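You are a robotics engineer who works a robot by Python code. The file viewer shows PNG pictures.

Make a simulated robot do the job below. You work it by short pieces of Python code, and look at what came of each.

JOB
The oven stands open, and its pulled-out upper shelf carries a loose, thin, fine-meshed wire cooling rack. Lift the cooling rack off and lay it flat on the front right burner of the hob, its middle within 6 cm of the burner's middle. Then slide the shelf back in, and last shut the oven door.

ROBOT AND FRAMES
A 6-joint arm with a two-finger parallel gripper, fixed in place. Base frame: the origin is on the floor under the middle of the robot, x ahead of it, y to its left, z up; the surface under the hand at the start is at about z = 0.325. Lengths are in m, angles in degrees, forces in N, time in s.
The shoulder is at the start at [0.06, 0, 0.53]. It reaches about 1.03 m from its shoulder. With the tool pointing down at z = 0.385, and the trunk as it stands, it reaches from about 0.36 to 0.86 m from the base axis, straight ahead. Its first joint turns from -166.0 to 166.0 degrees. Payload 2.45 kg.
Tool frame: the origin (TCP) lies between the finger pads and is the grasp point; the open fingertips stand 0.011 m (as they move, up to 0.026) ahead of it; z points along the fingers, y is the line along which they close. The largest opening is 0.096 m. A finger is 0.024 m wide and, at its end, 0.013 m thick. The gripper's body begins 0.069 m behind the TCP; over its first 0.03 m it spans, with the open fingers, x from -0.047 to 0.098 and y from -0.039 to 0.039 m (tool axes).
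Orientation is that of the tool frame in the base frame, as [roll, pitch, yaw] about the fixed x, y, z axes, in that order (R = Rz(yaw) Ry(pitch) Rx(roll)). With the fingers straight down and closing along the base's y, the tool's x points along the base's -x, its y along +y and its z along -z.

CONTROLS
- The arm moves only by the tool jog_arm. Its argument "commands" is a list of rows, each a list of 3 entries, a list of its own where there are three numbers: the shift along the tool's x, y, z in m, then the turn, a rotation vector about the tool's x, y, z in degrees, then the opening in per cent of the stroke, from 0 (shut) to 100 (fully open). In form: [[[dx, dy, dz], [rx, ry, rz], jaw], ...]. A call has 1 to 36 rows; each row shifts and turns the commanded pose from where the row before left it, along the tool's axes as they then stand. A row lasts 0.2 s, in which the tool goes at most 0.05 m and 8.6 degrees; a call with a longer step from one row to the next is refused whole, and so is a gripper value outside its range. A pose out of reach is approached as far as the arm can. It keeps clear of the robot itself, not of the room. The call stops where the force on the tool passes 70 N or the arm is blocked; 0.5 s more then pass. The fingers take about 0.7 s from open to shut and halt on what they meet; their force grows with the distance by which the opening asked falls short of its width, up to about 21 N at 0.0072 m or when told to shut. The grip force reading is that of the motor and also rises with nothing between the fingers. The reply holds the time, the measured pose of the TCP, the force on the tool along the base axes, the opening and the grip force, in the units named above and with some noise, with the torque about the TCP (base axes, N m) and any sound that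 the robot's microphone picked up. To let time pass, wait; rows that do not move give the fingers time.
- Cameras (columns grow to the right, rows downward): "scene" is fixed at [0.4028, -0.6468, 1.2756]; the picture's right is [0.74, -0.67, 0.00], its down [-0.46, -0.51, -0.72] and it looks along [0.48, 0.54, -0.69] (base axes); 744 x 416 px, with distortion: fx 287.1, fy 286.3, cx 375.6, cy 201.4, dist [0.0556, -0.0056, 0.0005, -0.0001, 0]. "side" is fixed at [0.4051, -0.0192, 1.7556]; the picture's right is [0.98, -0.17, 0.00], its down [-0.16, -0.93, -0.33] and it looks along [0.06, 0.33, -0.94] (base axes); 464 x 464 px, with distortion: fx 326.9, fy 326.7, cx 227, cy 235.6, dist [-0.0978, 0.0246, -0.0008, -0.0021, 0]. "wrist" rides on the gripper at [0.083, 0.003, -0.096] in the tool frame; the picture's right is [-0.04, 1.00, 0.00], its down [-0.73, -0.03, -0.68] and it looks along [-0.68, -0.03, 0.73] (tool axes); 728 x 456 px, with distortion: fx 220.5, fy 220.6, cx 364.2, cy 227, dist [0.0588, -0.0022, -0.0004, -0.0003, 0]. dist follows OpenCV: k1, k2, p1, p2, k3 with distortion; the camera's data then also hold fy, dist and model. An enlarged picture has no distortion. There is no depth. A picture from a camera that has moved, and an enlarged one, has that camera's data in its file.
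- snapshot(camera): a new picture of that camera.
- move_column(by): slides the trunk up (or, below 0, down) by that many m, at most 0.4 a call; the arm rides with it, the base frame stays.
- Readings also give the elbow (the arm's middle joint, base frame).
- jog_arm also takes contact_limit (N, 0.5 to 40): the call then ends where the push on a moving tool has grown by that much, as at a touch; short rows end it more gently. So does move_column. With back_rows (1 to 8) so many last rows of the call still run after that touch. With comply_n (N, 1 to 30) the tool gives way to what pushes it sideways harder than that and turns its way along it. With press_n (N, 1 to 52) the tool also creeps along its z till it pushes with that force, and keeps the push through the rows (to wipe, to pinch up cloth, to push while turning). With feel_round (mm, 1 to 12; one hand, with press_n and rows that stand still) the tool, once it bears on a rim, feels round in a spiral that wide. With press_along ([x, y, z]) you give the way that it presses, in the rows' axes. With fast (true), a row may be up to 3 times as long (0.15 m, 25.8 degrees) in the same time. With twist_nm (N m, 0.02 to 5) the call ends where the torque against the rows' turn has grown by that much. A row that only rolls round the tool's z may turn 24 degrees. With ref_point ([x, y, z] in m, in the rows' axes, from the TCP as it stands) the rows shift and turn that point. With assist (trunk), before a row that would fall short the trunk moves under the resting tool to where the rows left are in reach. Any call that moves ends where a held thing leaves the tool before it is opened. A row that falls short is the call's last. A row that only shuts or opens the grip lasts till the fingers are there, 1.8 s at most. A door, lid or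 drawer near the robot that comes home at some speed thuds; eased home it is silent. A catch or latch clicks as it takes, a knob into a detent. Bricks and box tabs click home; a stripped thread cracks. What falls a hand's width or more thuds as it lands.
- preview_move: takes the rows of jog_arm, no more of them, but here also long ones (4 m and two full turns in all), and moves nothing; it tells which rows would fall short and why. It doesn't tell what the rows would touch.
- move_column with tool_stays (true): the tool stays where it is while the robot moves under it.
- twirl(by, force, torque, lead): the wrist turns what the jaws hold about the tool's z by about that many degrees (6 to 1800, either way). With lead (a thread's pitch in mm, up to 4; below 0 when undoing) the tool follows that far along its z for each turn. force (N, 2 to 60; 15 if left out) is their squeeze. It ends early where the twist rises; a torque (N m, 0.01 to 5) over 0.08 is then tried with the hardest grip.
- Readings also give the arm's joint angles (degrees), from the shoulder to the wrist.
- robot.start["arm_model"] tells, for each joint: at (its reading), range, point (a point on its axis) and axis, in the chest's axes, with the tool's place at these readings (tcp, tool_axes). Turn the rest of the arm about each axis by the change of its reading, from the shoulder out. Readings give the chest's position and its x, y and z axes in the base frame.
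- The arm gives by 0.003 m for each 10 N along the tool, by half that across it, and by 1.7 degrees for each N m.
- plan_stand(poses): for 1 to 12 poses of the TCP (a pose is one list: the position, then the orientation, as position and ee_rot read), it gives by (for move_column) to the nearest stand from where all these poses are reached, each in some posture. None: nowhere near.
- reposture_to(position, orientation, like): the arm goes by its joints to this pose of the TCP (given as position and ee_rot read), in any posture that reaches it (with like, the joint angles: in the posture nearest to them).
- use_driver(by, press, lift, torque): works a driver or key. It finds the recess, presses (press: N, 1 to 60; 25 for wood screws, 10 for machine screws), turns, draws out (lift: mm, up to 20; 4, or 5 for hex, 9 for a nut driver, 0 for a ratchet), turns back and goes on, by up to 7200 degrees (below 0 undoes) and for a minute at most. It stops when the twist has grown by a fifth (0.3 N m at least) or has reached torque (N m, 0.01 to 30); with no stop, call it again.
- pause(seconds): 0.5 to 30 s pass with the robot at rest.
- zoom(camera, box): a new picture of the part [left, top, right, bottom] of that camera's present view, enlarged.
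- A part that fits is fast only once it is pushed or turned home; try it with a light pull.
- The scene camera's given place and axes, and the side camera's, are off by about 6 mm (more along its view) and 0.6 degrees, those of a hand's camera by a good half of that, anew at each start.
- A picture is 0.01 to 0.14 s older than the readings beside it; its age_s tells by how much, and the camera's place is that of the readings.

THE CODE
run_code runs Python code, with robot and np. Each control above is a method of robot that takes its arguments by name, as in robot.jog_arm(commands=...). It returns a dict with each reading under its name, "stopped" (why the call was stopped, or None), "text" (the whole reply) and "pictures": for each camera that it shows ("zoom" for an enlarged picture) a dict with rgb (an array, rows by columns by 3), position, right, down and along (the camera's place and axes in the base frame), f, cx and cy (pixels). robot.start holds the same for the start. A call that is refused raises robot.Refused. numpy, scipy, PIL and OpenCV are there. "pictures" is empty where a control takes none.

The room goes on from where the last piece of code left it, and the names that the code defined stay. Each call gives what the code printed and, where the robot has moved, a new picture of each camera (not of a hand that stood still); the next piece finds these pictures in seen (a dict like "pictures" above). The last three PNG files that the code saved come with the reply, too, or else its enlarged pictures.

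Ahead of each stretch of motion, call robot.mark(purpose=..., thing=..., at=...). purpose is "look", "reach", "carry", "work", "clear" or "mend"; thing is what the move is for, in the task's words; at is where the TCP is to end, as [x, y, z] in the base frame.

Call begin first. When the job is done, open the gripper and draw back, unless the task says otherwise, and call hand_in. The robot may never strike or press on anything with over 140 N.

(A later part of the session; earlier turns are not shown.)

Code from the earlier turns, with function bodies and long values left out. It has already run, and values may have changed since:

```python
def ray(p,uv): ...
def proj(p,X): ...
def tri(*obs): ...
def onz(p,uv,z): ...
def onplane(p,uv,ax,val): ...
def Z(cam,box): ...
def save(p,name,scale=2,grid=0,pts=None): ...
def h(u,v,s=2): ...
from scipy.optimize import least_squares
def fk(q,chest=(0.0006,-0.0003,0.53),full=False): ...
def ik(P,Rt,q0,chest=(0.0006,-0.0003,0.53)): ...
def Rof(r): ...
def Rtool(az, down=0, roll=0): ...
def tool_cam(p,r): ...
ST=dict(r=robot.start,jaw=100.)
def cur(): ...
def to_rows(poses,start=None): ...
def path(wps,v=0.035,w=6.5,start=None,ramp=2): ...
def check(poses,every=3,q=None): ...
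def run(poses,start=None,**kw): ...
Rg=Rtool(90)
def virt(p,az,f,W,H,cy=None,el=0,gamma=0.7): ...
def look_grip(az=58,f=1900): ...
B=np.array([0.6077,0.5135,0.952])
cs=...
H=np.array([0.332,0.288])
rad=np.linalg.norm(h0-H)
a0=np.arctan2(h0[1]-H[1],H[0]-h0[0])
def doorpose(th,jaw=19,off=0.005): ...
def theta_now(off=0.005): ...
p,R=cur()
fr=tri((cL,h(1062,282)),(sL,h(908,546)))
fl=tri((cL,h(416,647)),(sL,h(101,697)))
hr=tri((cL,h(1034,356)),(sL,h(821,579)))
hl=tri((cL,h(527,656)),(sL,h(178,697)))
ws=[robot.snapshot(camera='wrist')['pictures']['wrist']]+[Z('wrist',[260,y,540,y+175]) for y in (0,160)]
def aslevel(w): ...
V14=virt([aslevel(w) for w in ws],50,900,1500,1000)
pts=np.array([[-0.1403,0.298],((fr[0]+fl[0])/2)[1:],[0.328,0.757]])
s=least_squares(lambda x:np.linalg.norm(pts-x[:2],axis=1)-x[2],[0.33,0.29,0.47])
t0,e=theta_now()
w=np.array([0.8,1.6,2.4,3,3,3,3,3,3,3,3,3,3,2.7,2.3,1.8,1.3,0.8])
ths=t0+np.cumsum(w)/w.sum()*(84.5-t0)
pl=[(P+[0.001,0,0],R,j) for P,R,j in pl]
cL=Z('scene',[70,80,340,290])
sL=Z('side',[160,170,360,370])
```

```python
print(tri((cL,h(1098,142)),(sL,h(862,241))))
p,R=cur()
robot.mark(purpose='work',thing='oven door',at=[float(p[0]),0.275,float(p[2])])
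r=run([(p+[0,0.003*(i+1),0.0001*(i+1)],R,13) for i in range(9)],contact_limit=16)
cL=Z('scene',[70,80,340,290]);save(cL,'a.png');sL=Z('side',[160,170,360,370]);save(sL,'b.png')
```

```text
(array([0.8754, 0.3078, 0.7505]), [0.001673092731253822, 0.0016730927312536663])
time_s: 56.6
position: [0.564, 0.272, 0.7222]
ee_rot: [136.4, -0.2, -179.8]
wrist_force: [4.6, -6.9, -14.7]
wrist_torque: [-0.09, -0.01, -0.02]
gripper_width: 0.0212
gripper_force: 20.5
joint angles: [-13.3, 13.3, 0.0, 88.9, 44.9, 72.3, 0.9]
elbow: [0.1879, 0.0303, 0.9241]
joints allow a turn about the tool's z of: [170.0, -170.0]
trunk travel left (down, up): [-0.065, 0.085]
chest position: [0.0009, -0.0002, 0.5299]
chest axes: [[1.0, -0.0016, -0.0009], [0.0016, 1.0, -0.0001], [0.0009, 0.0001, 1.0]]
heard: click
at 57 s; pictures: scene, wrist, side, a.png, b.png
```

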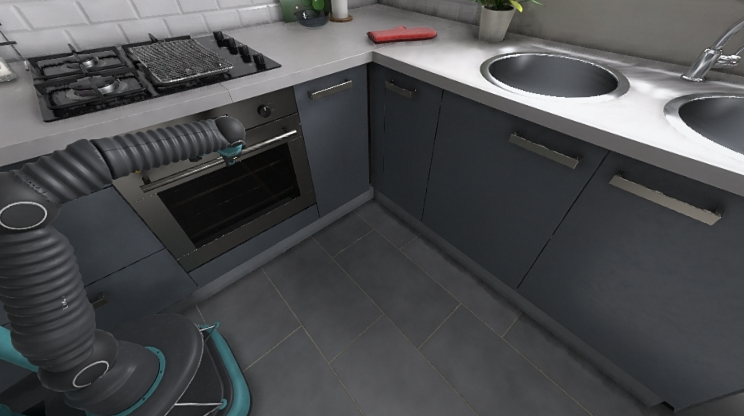

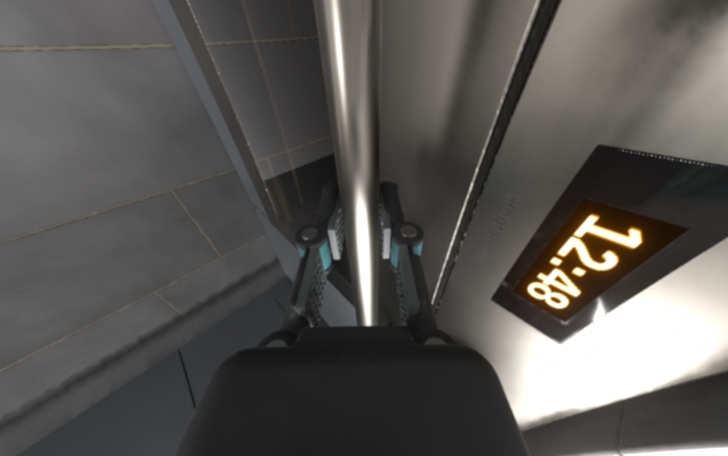

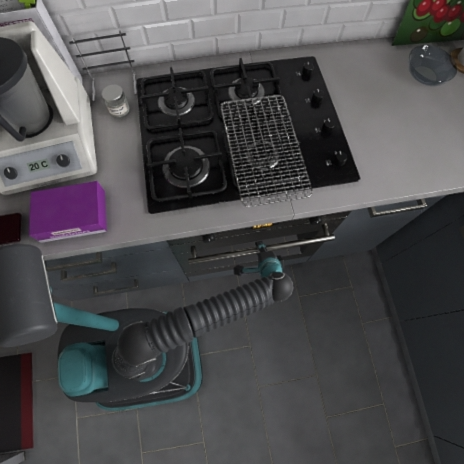

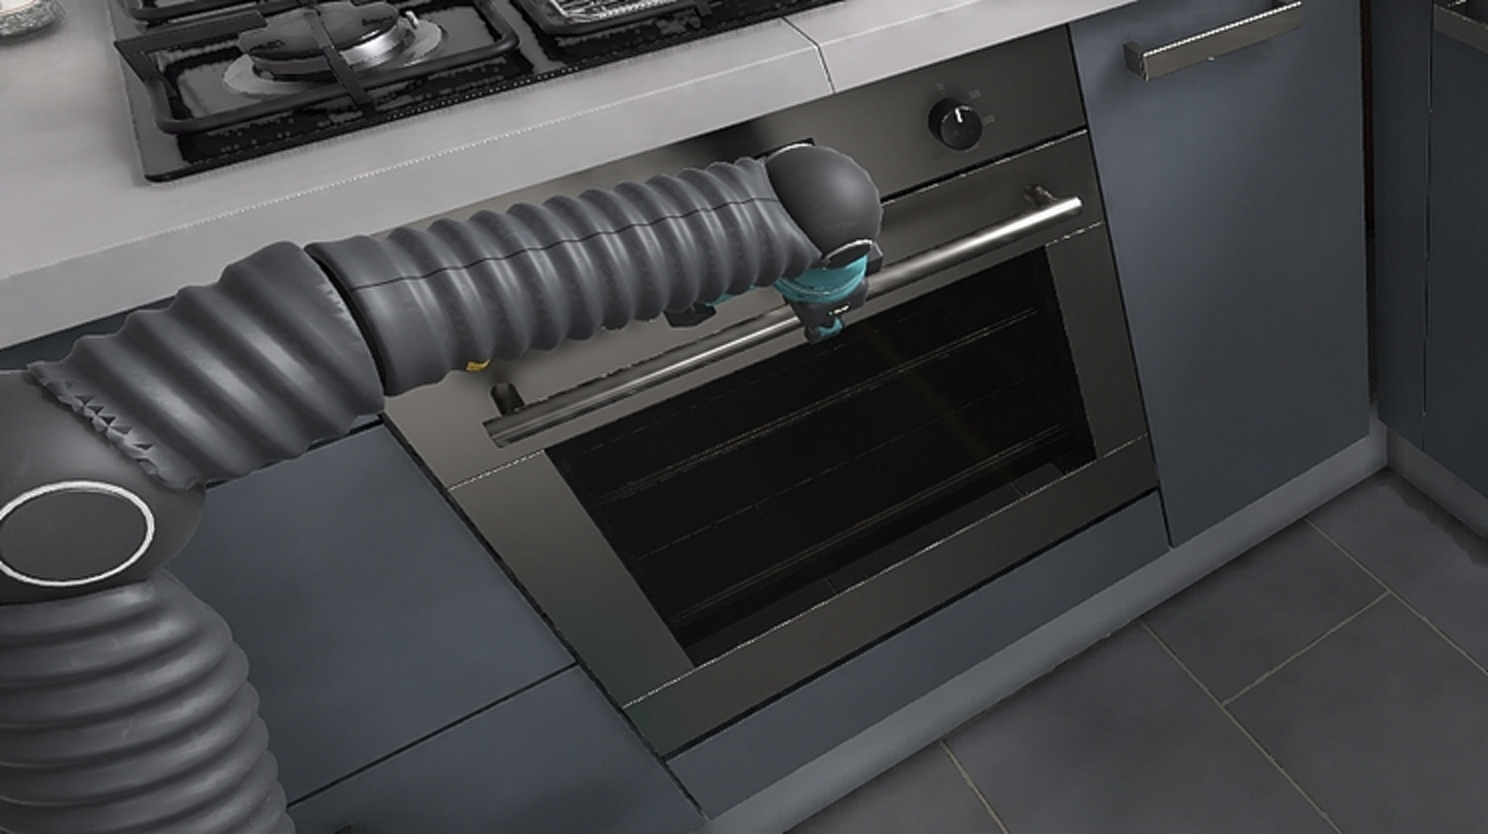

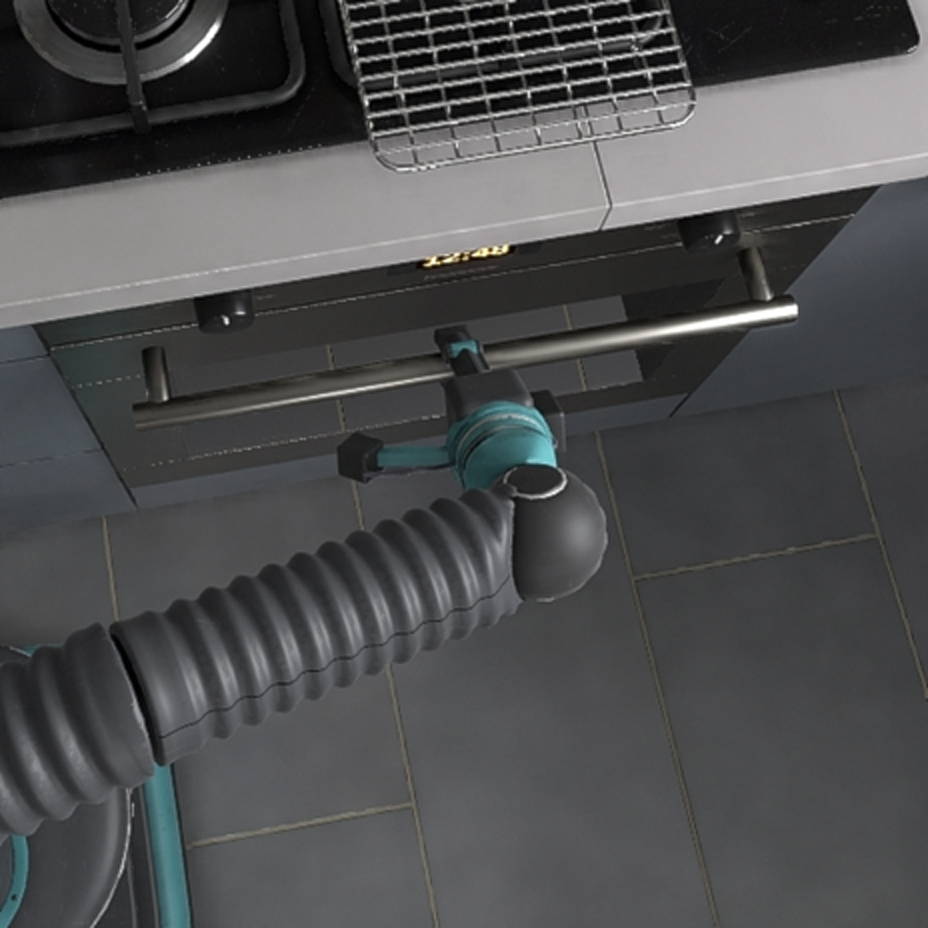

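```python
p,R=cur();zt=R[:,2]
pe=p-0.06*zt+np.array([0,-0.11,0.04])
robot.mark(purpose='clear',thing='oven door',at=list(map(float,pe)))
ST['jaw']=38
pl=[(p,R,38)]+path([(p-0.05*zt,R,40),(pe,R,100)],v=0.028,ramp=2)
r=run(pl)
cL=Z('scene',[20,20,360,290]);save(cL,'a.png');sL=Z('side',[125,45,375,295]);save(sL,'b.png')
sH4=Z('side',[180,65,350,235]);save(sH4,'c.png',pts=proj(sH4,list(cs)+[B]))
```

```text
time_s: 60.0
position: [0.5639, 0.1223, 0.804]
ee_rot: [136.1, 0.1, 179.9]
wrist_force: [0.2, -0.2, 0.1]
wrist_torque: [0.04, -0.03, 0.0]
gripper_width: 0.0955
gripper_force: 0.0
joint angles: [3.7, 11.1, 0.0, 79.9, 43.9, 91.6, -3.4]
elbow: [0.1785, -0.0051, 0.9309]
joints allow a turn about the tool's z of: [170.0, -160.0]
trunk travel left (down, up): [-0.065, 0.085]
chest position: [0.0006, -0.0003, 0.5299]
chest axes: [[1.0, 0.0, -0.0001], [0.0, 1.0, -0.0001], [0.0001, 0.0001, 1.0]]
at 60 s; pictures: scene, wrist, side, a.png, b.png, c.png
```

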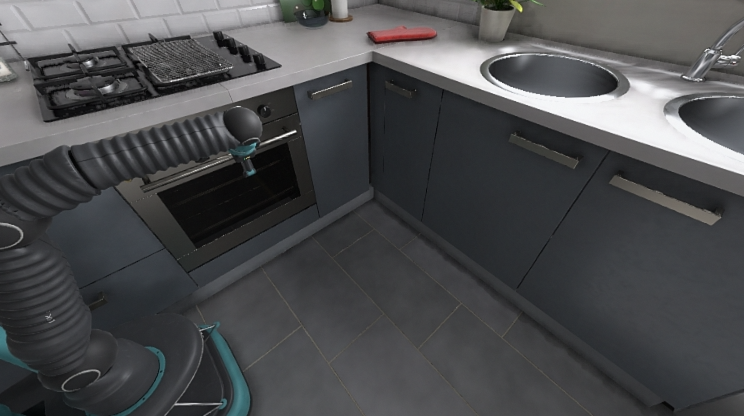

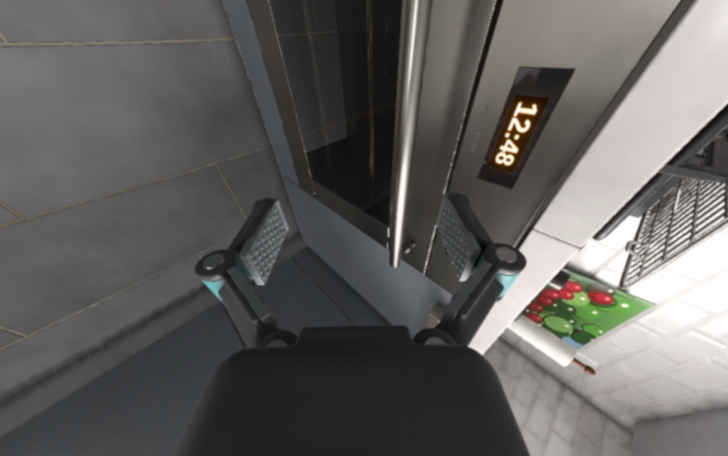

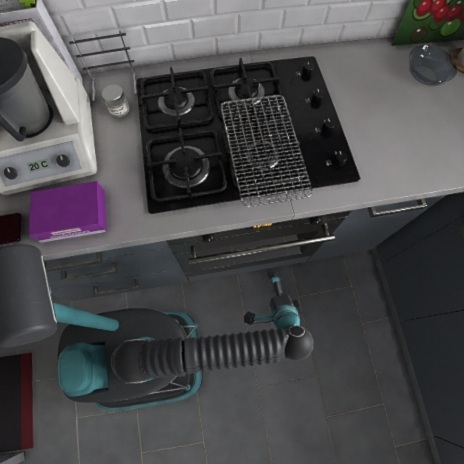

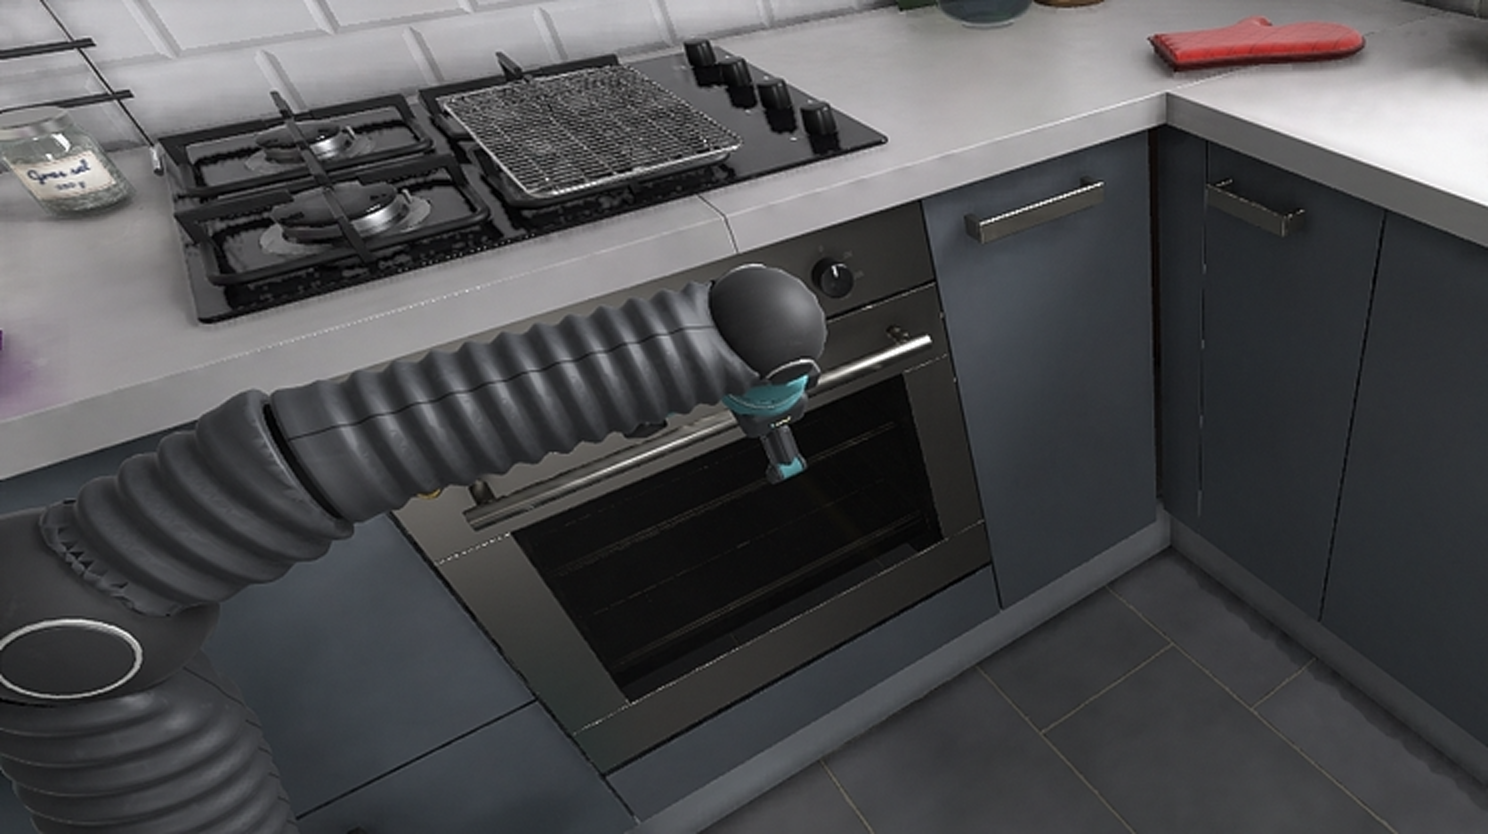

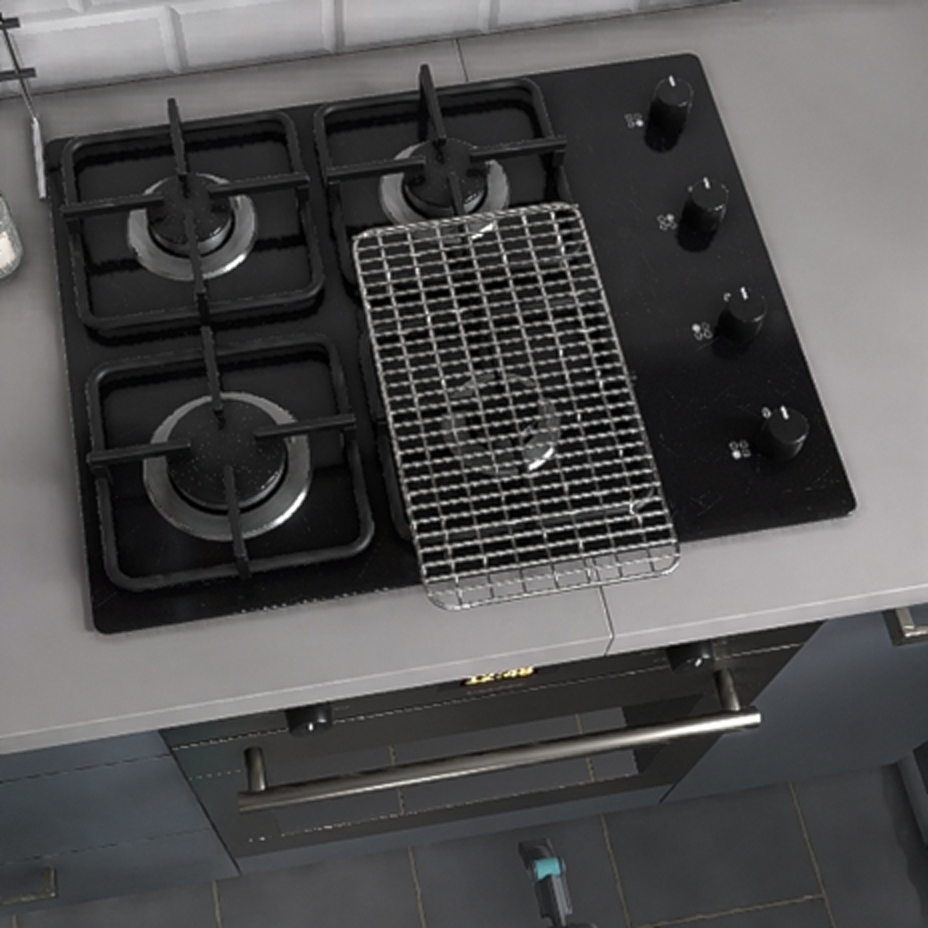

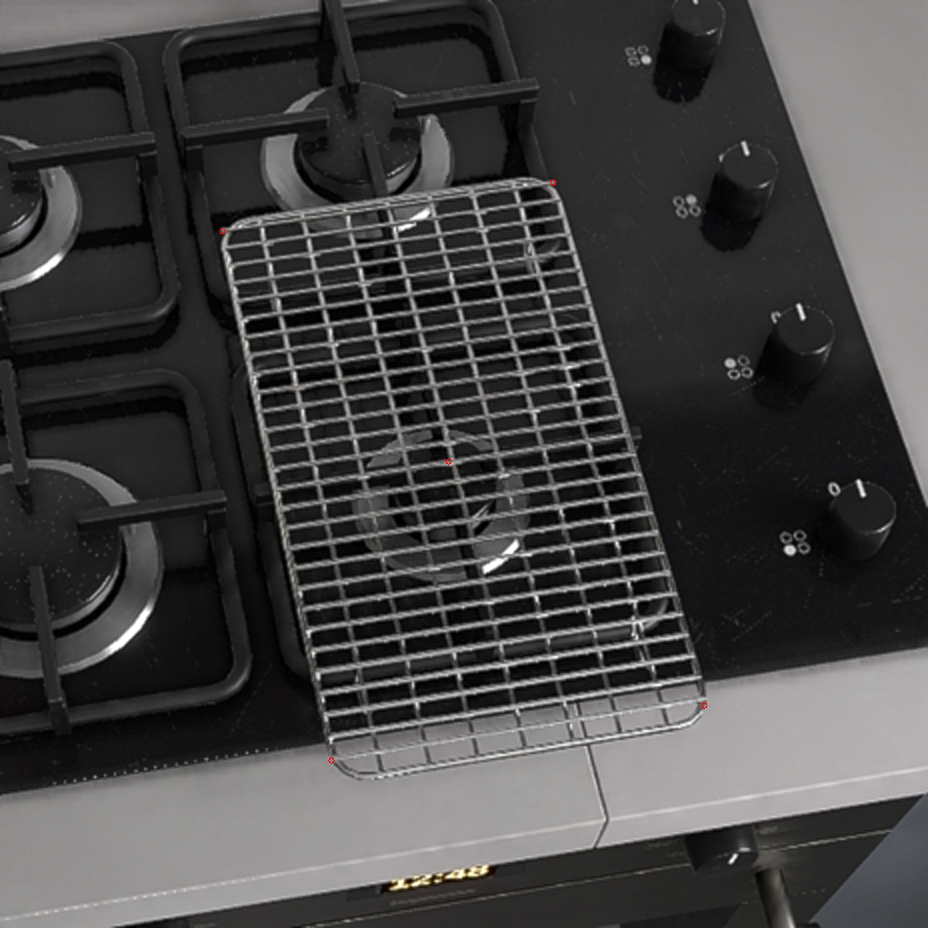

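Request:
hand_in()

```text
Handed in.
```

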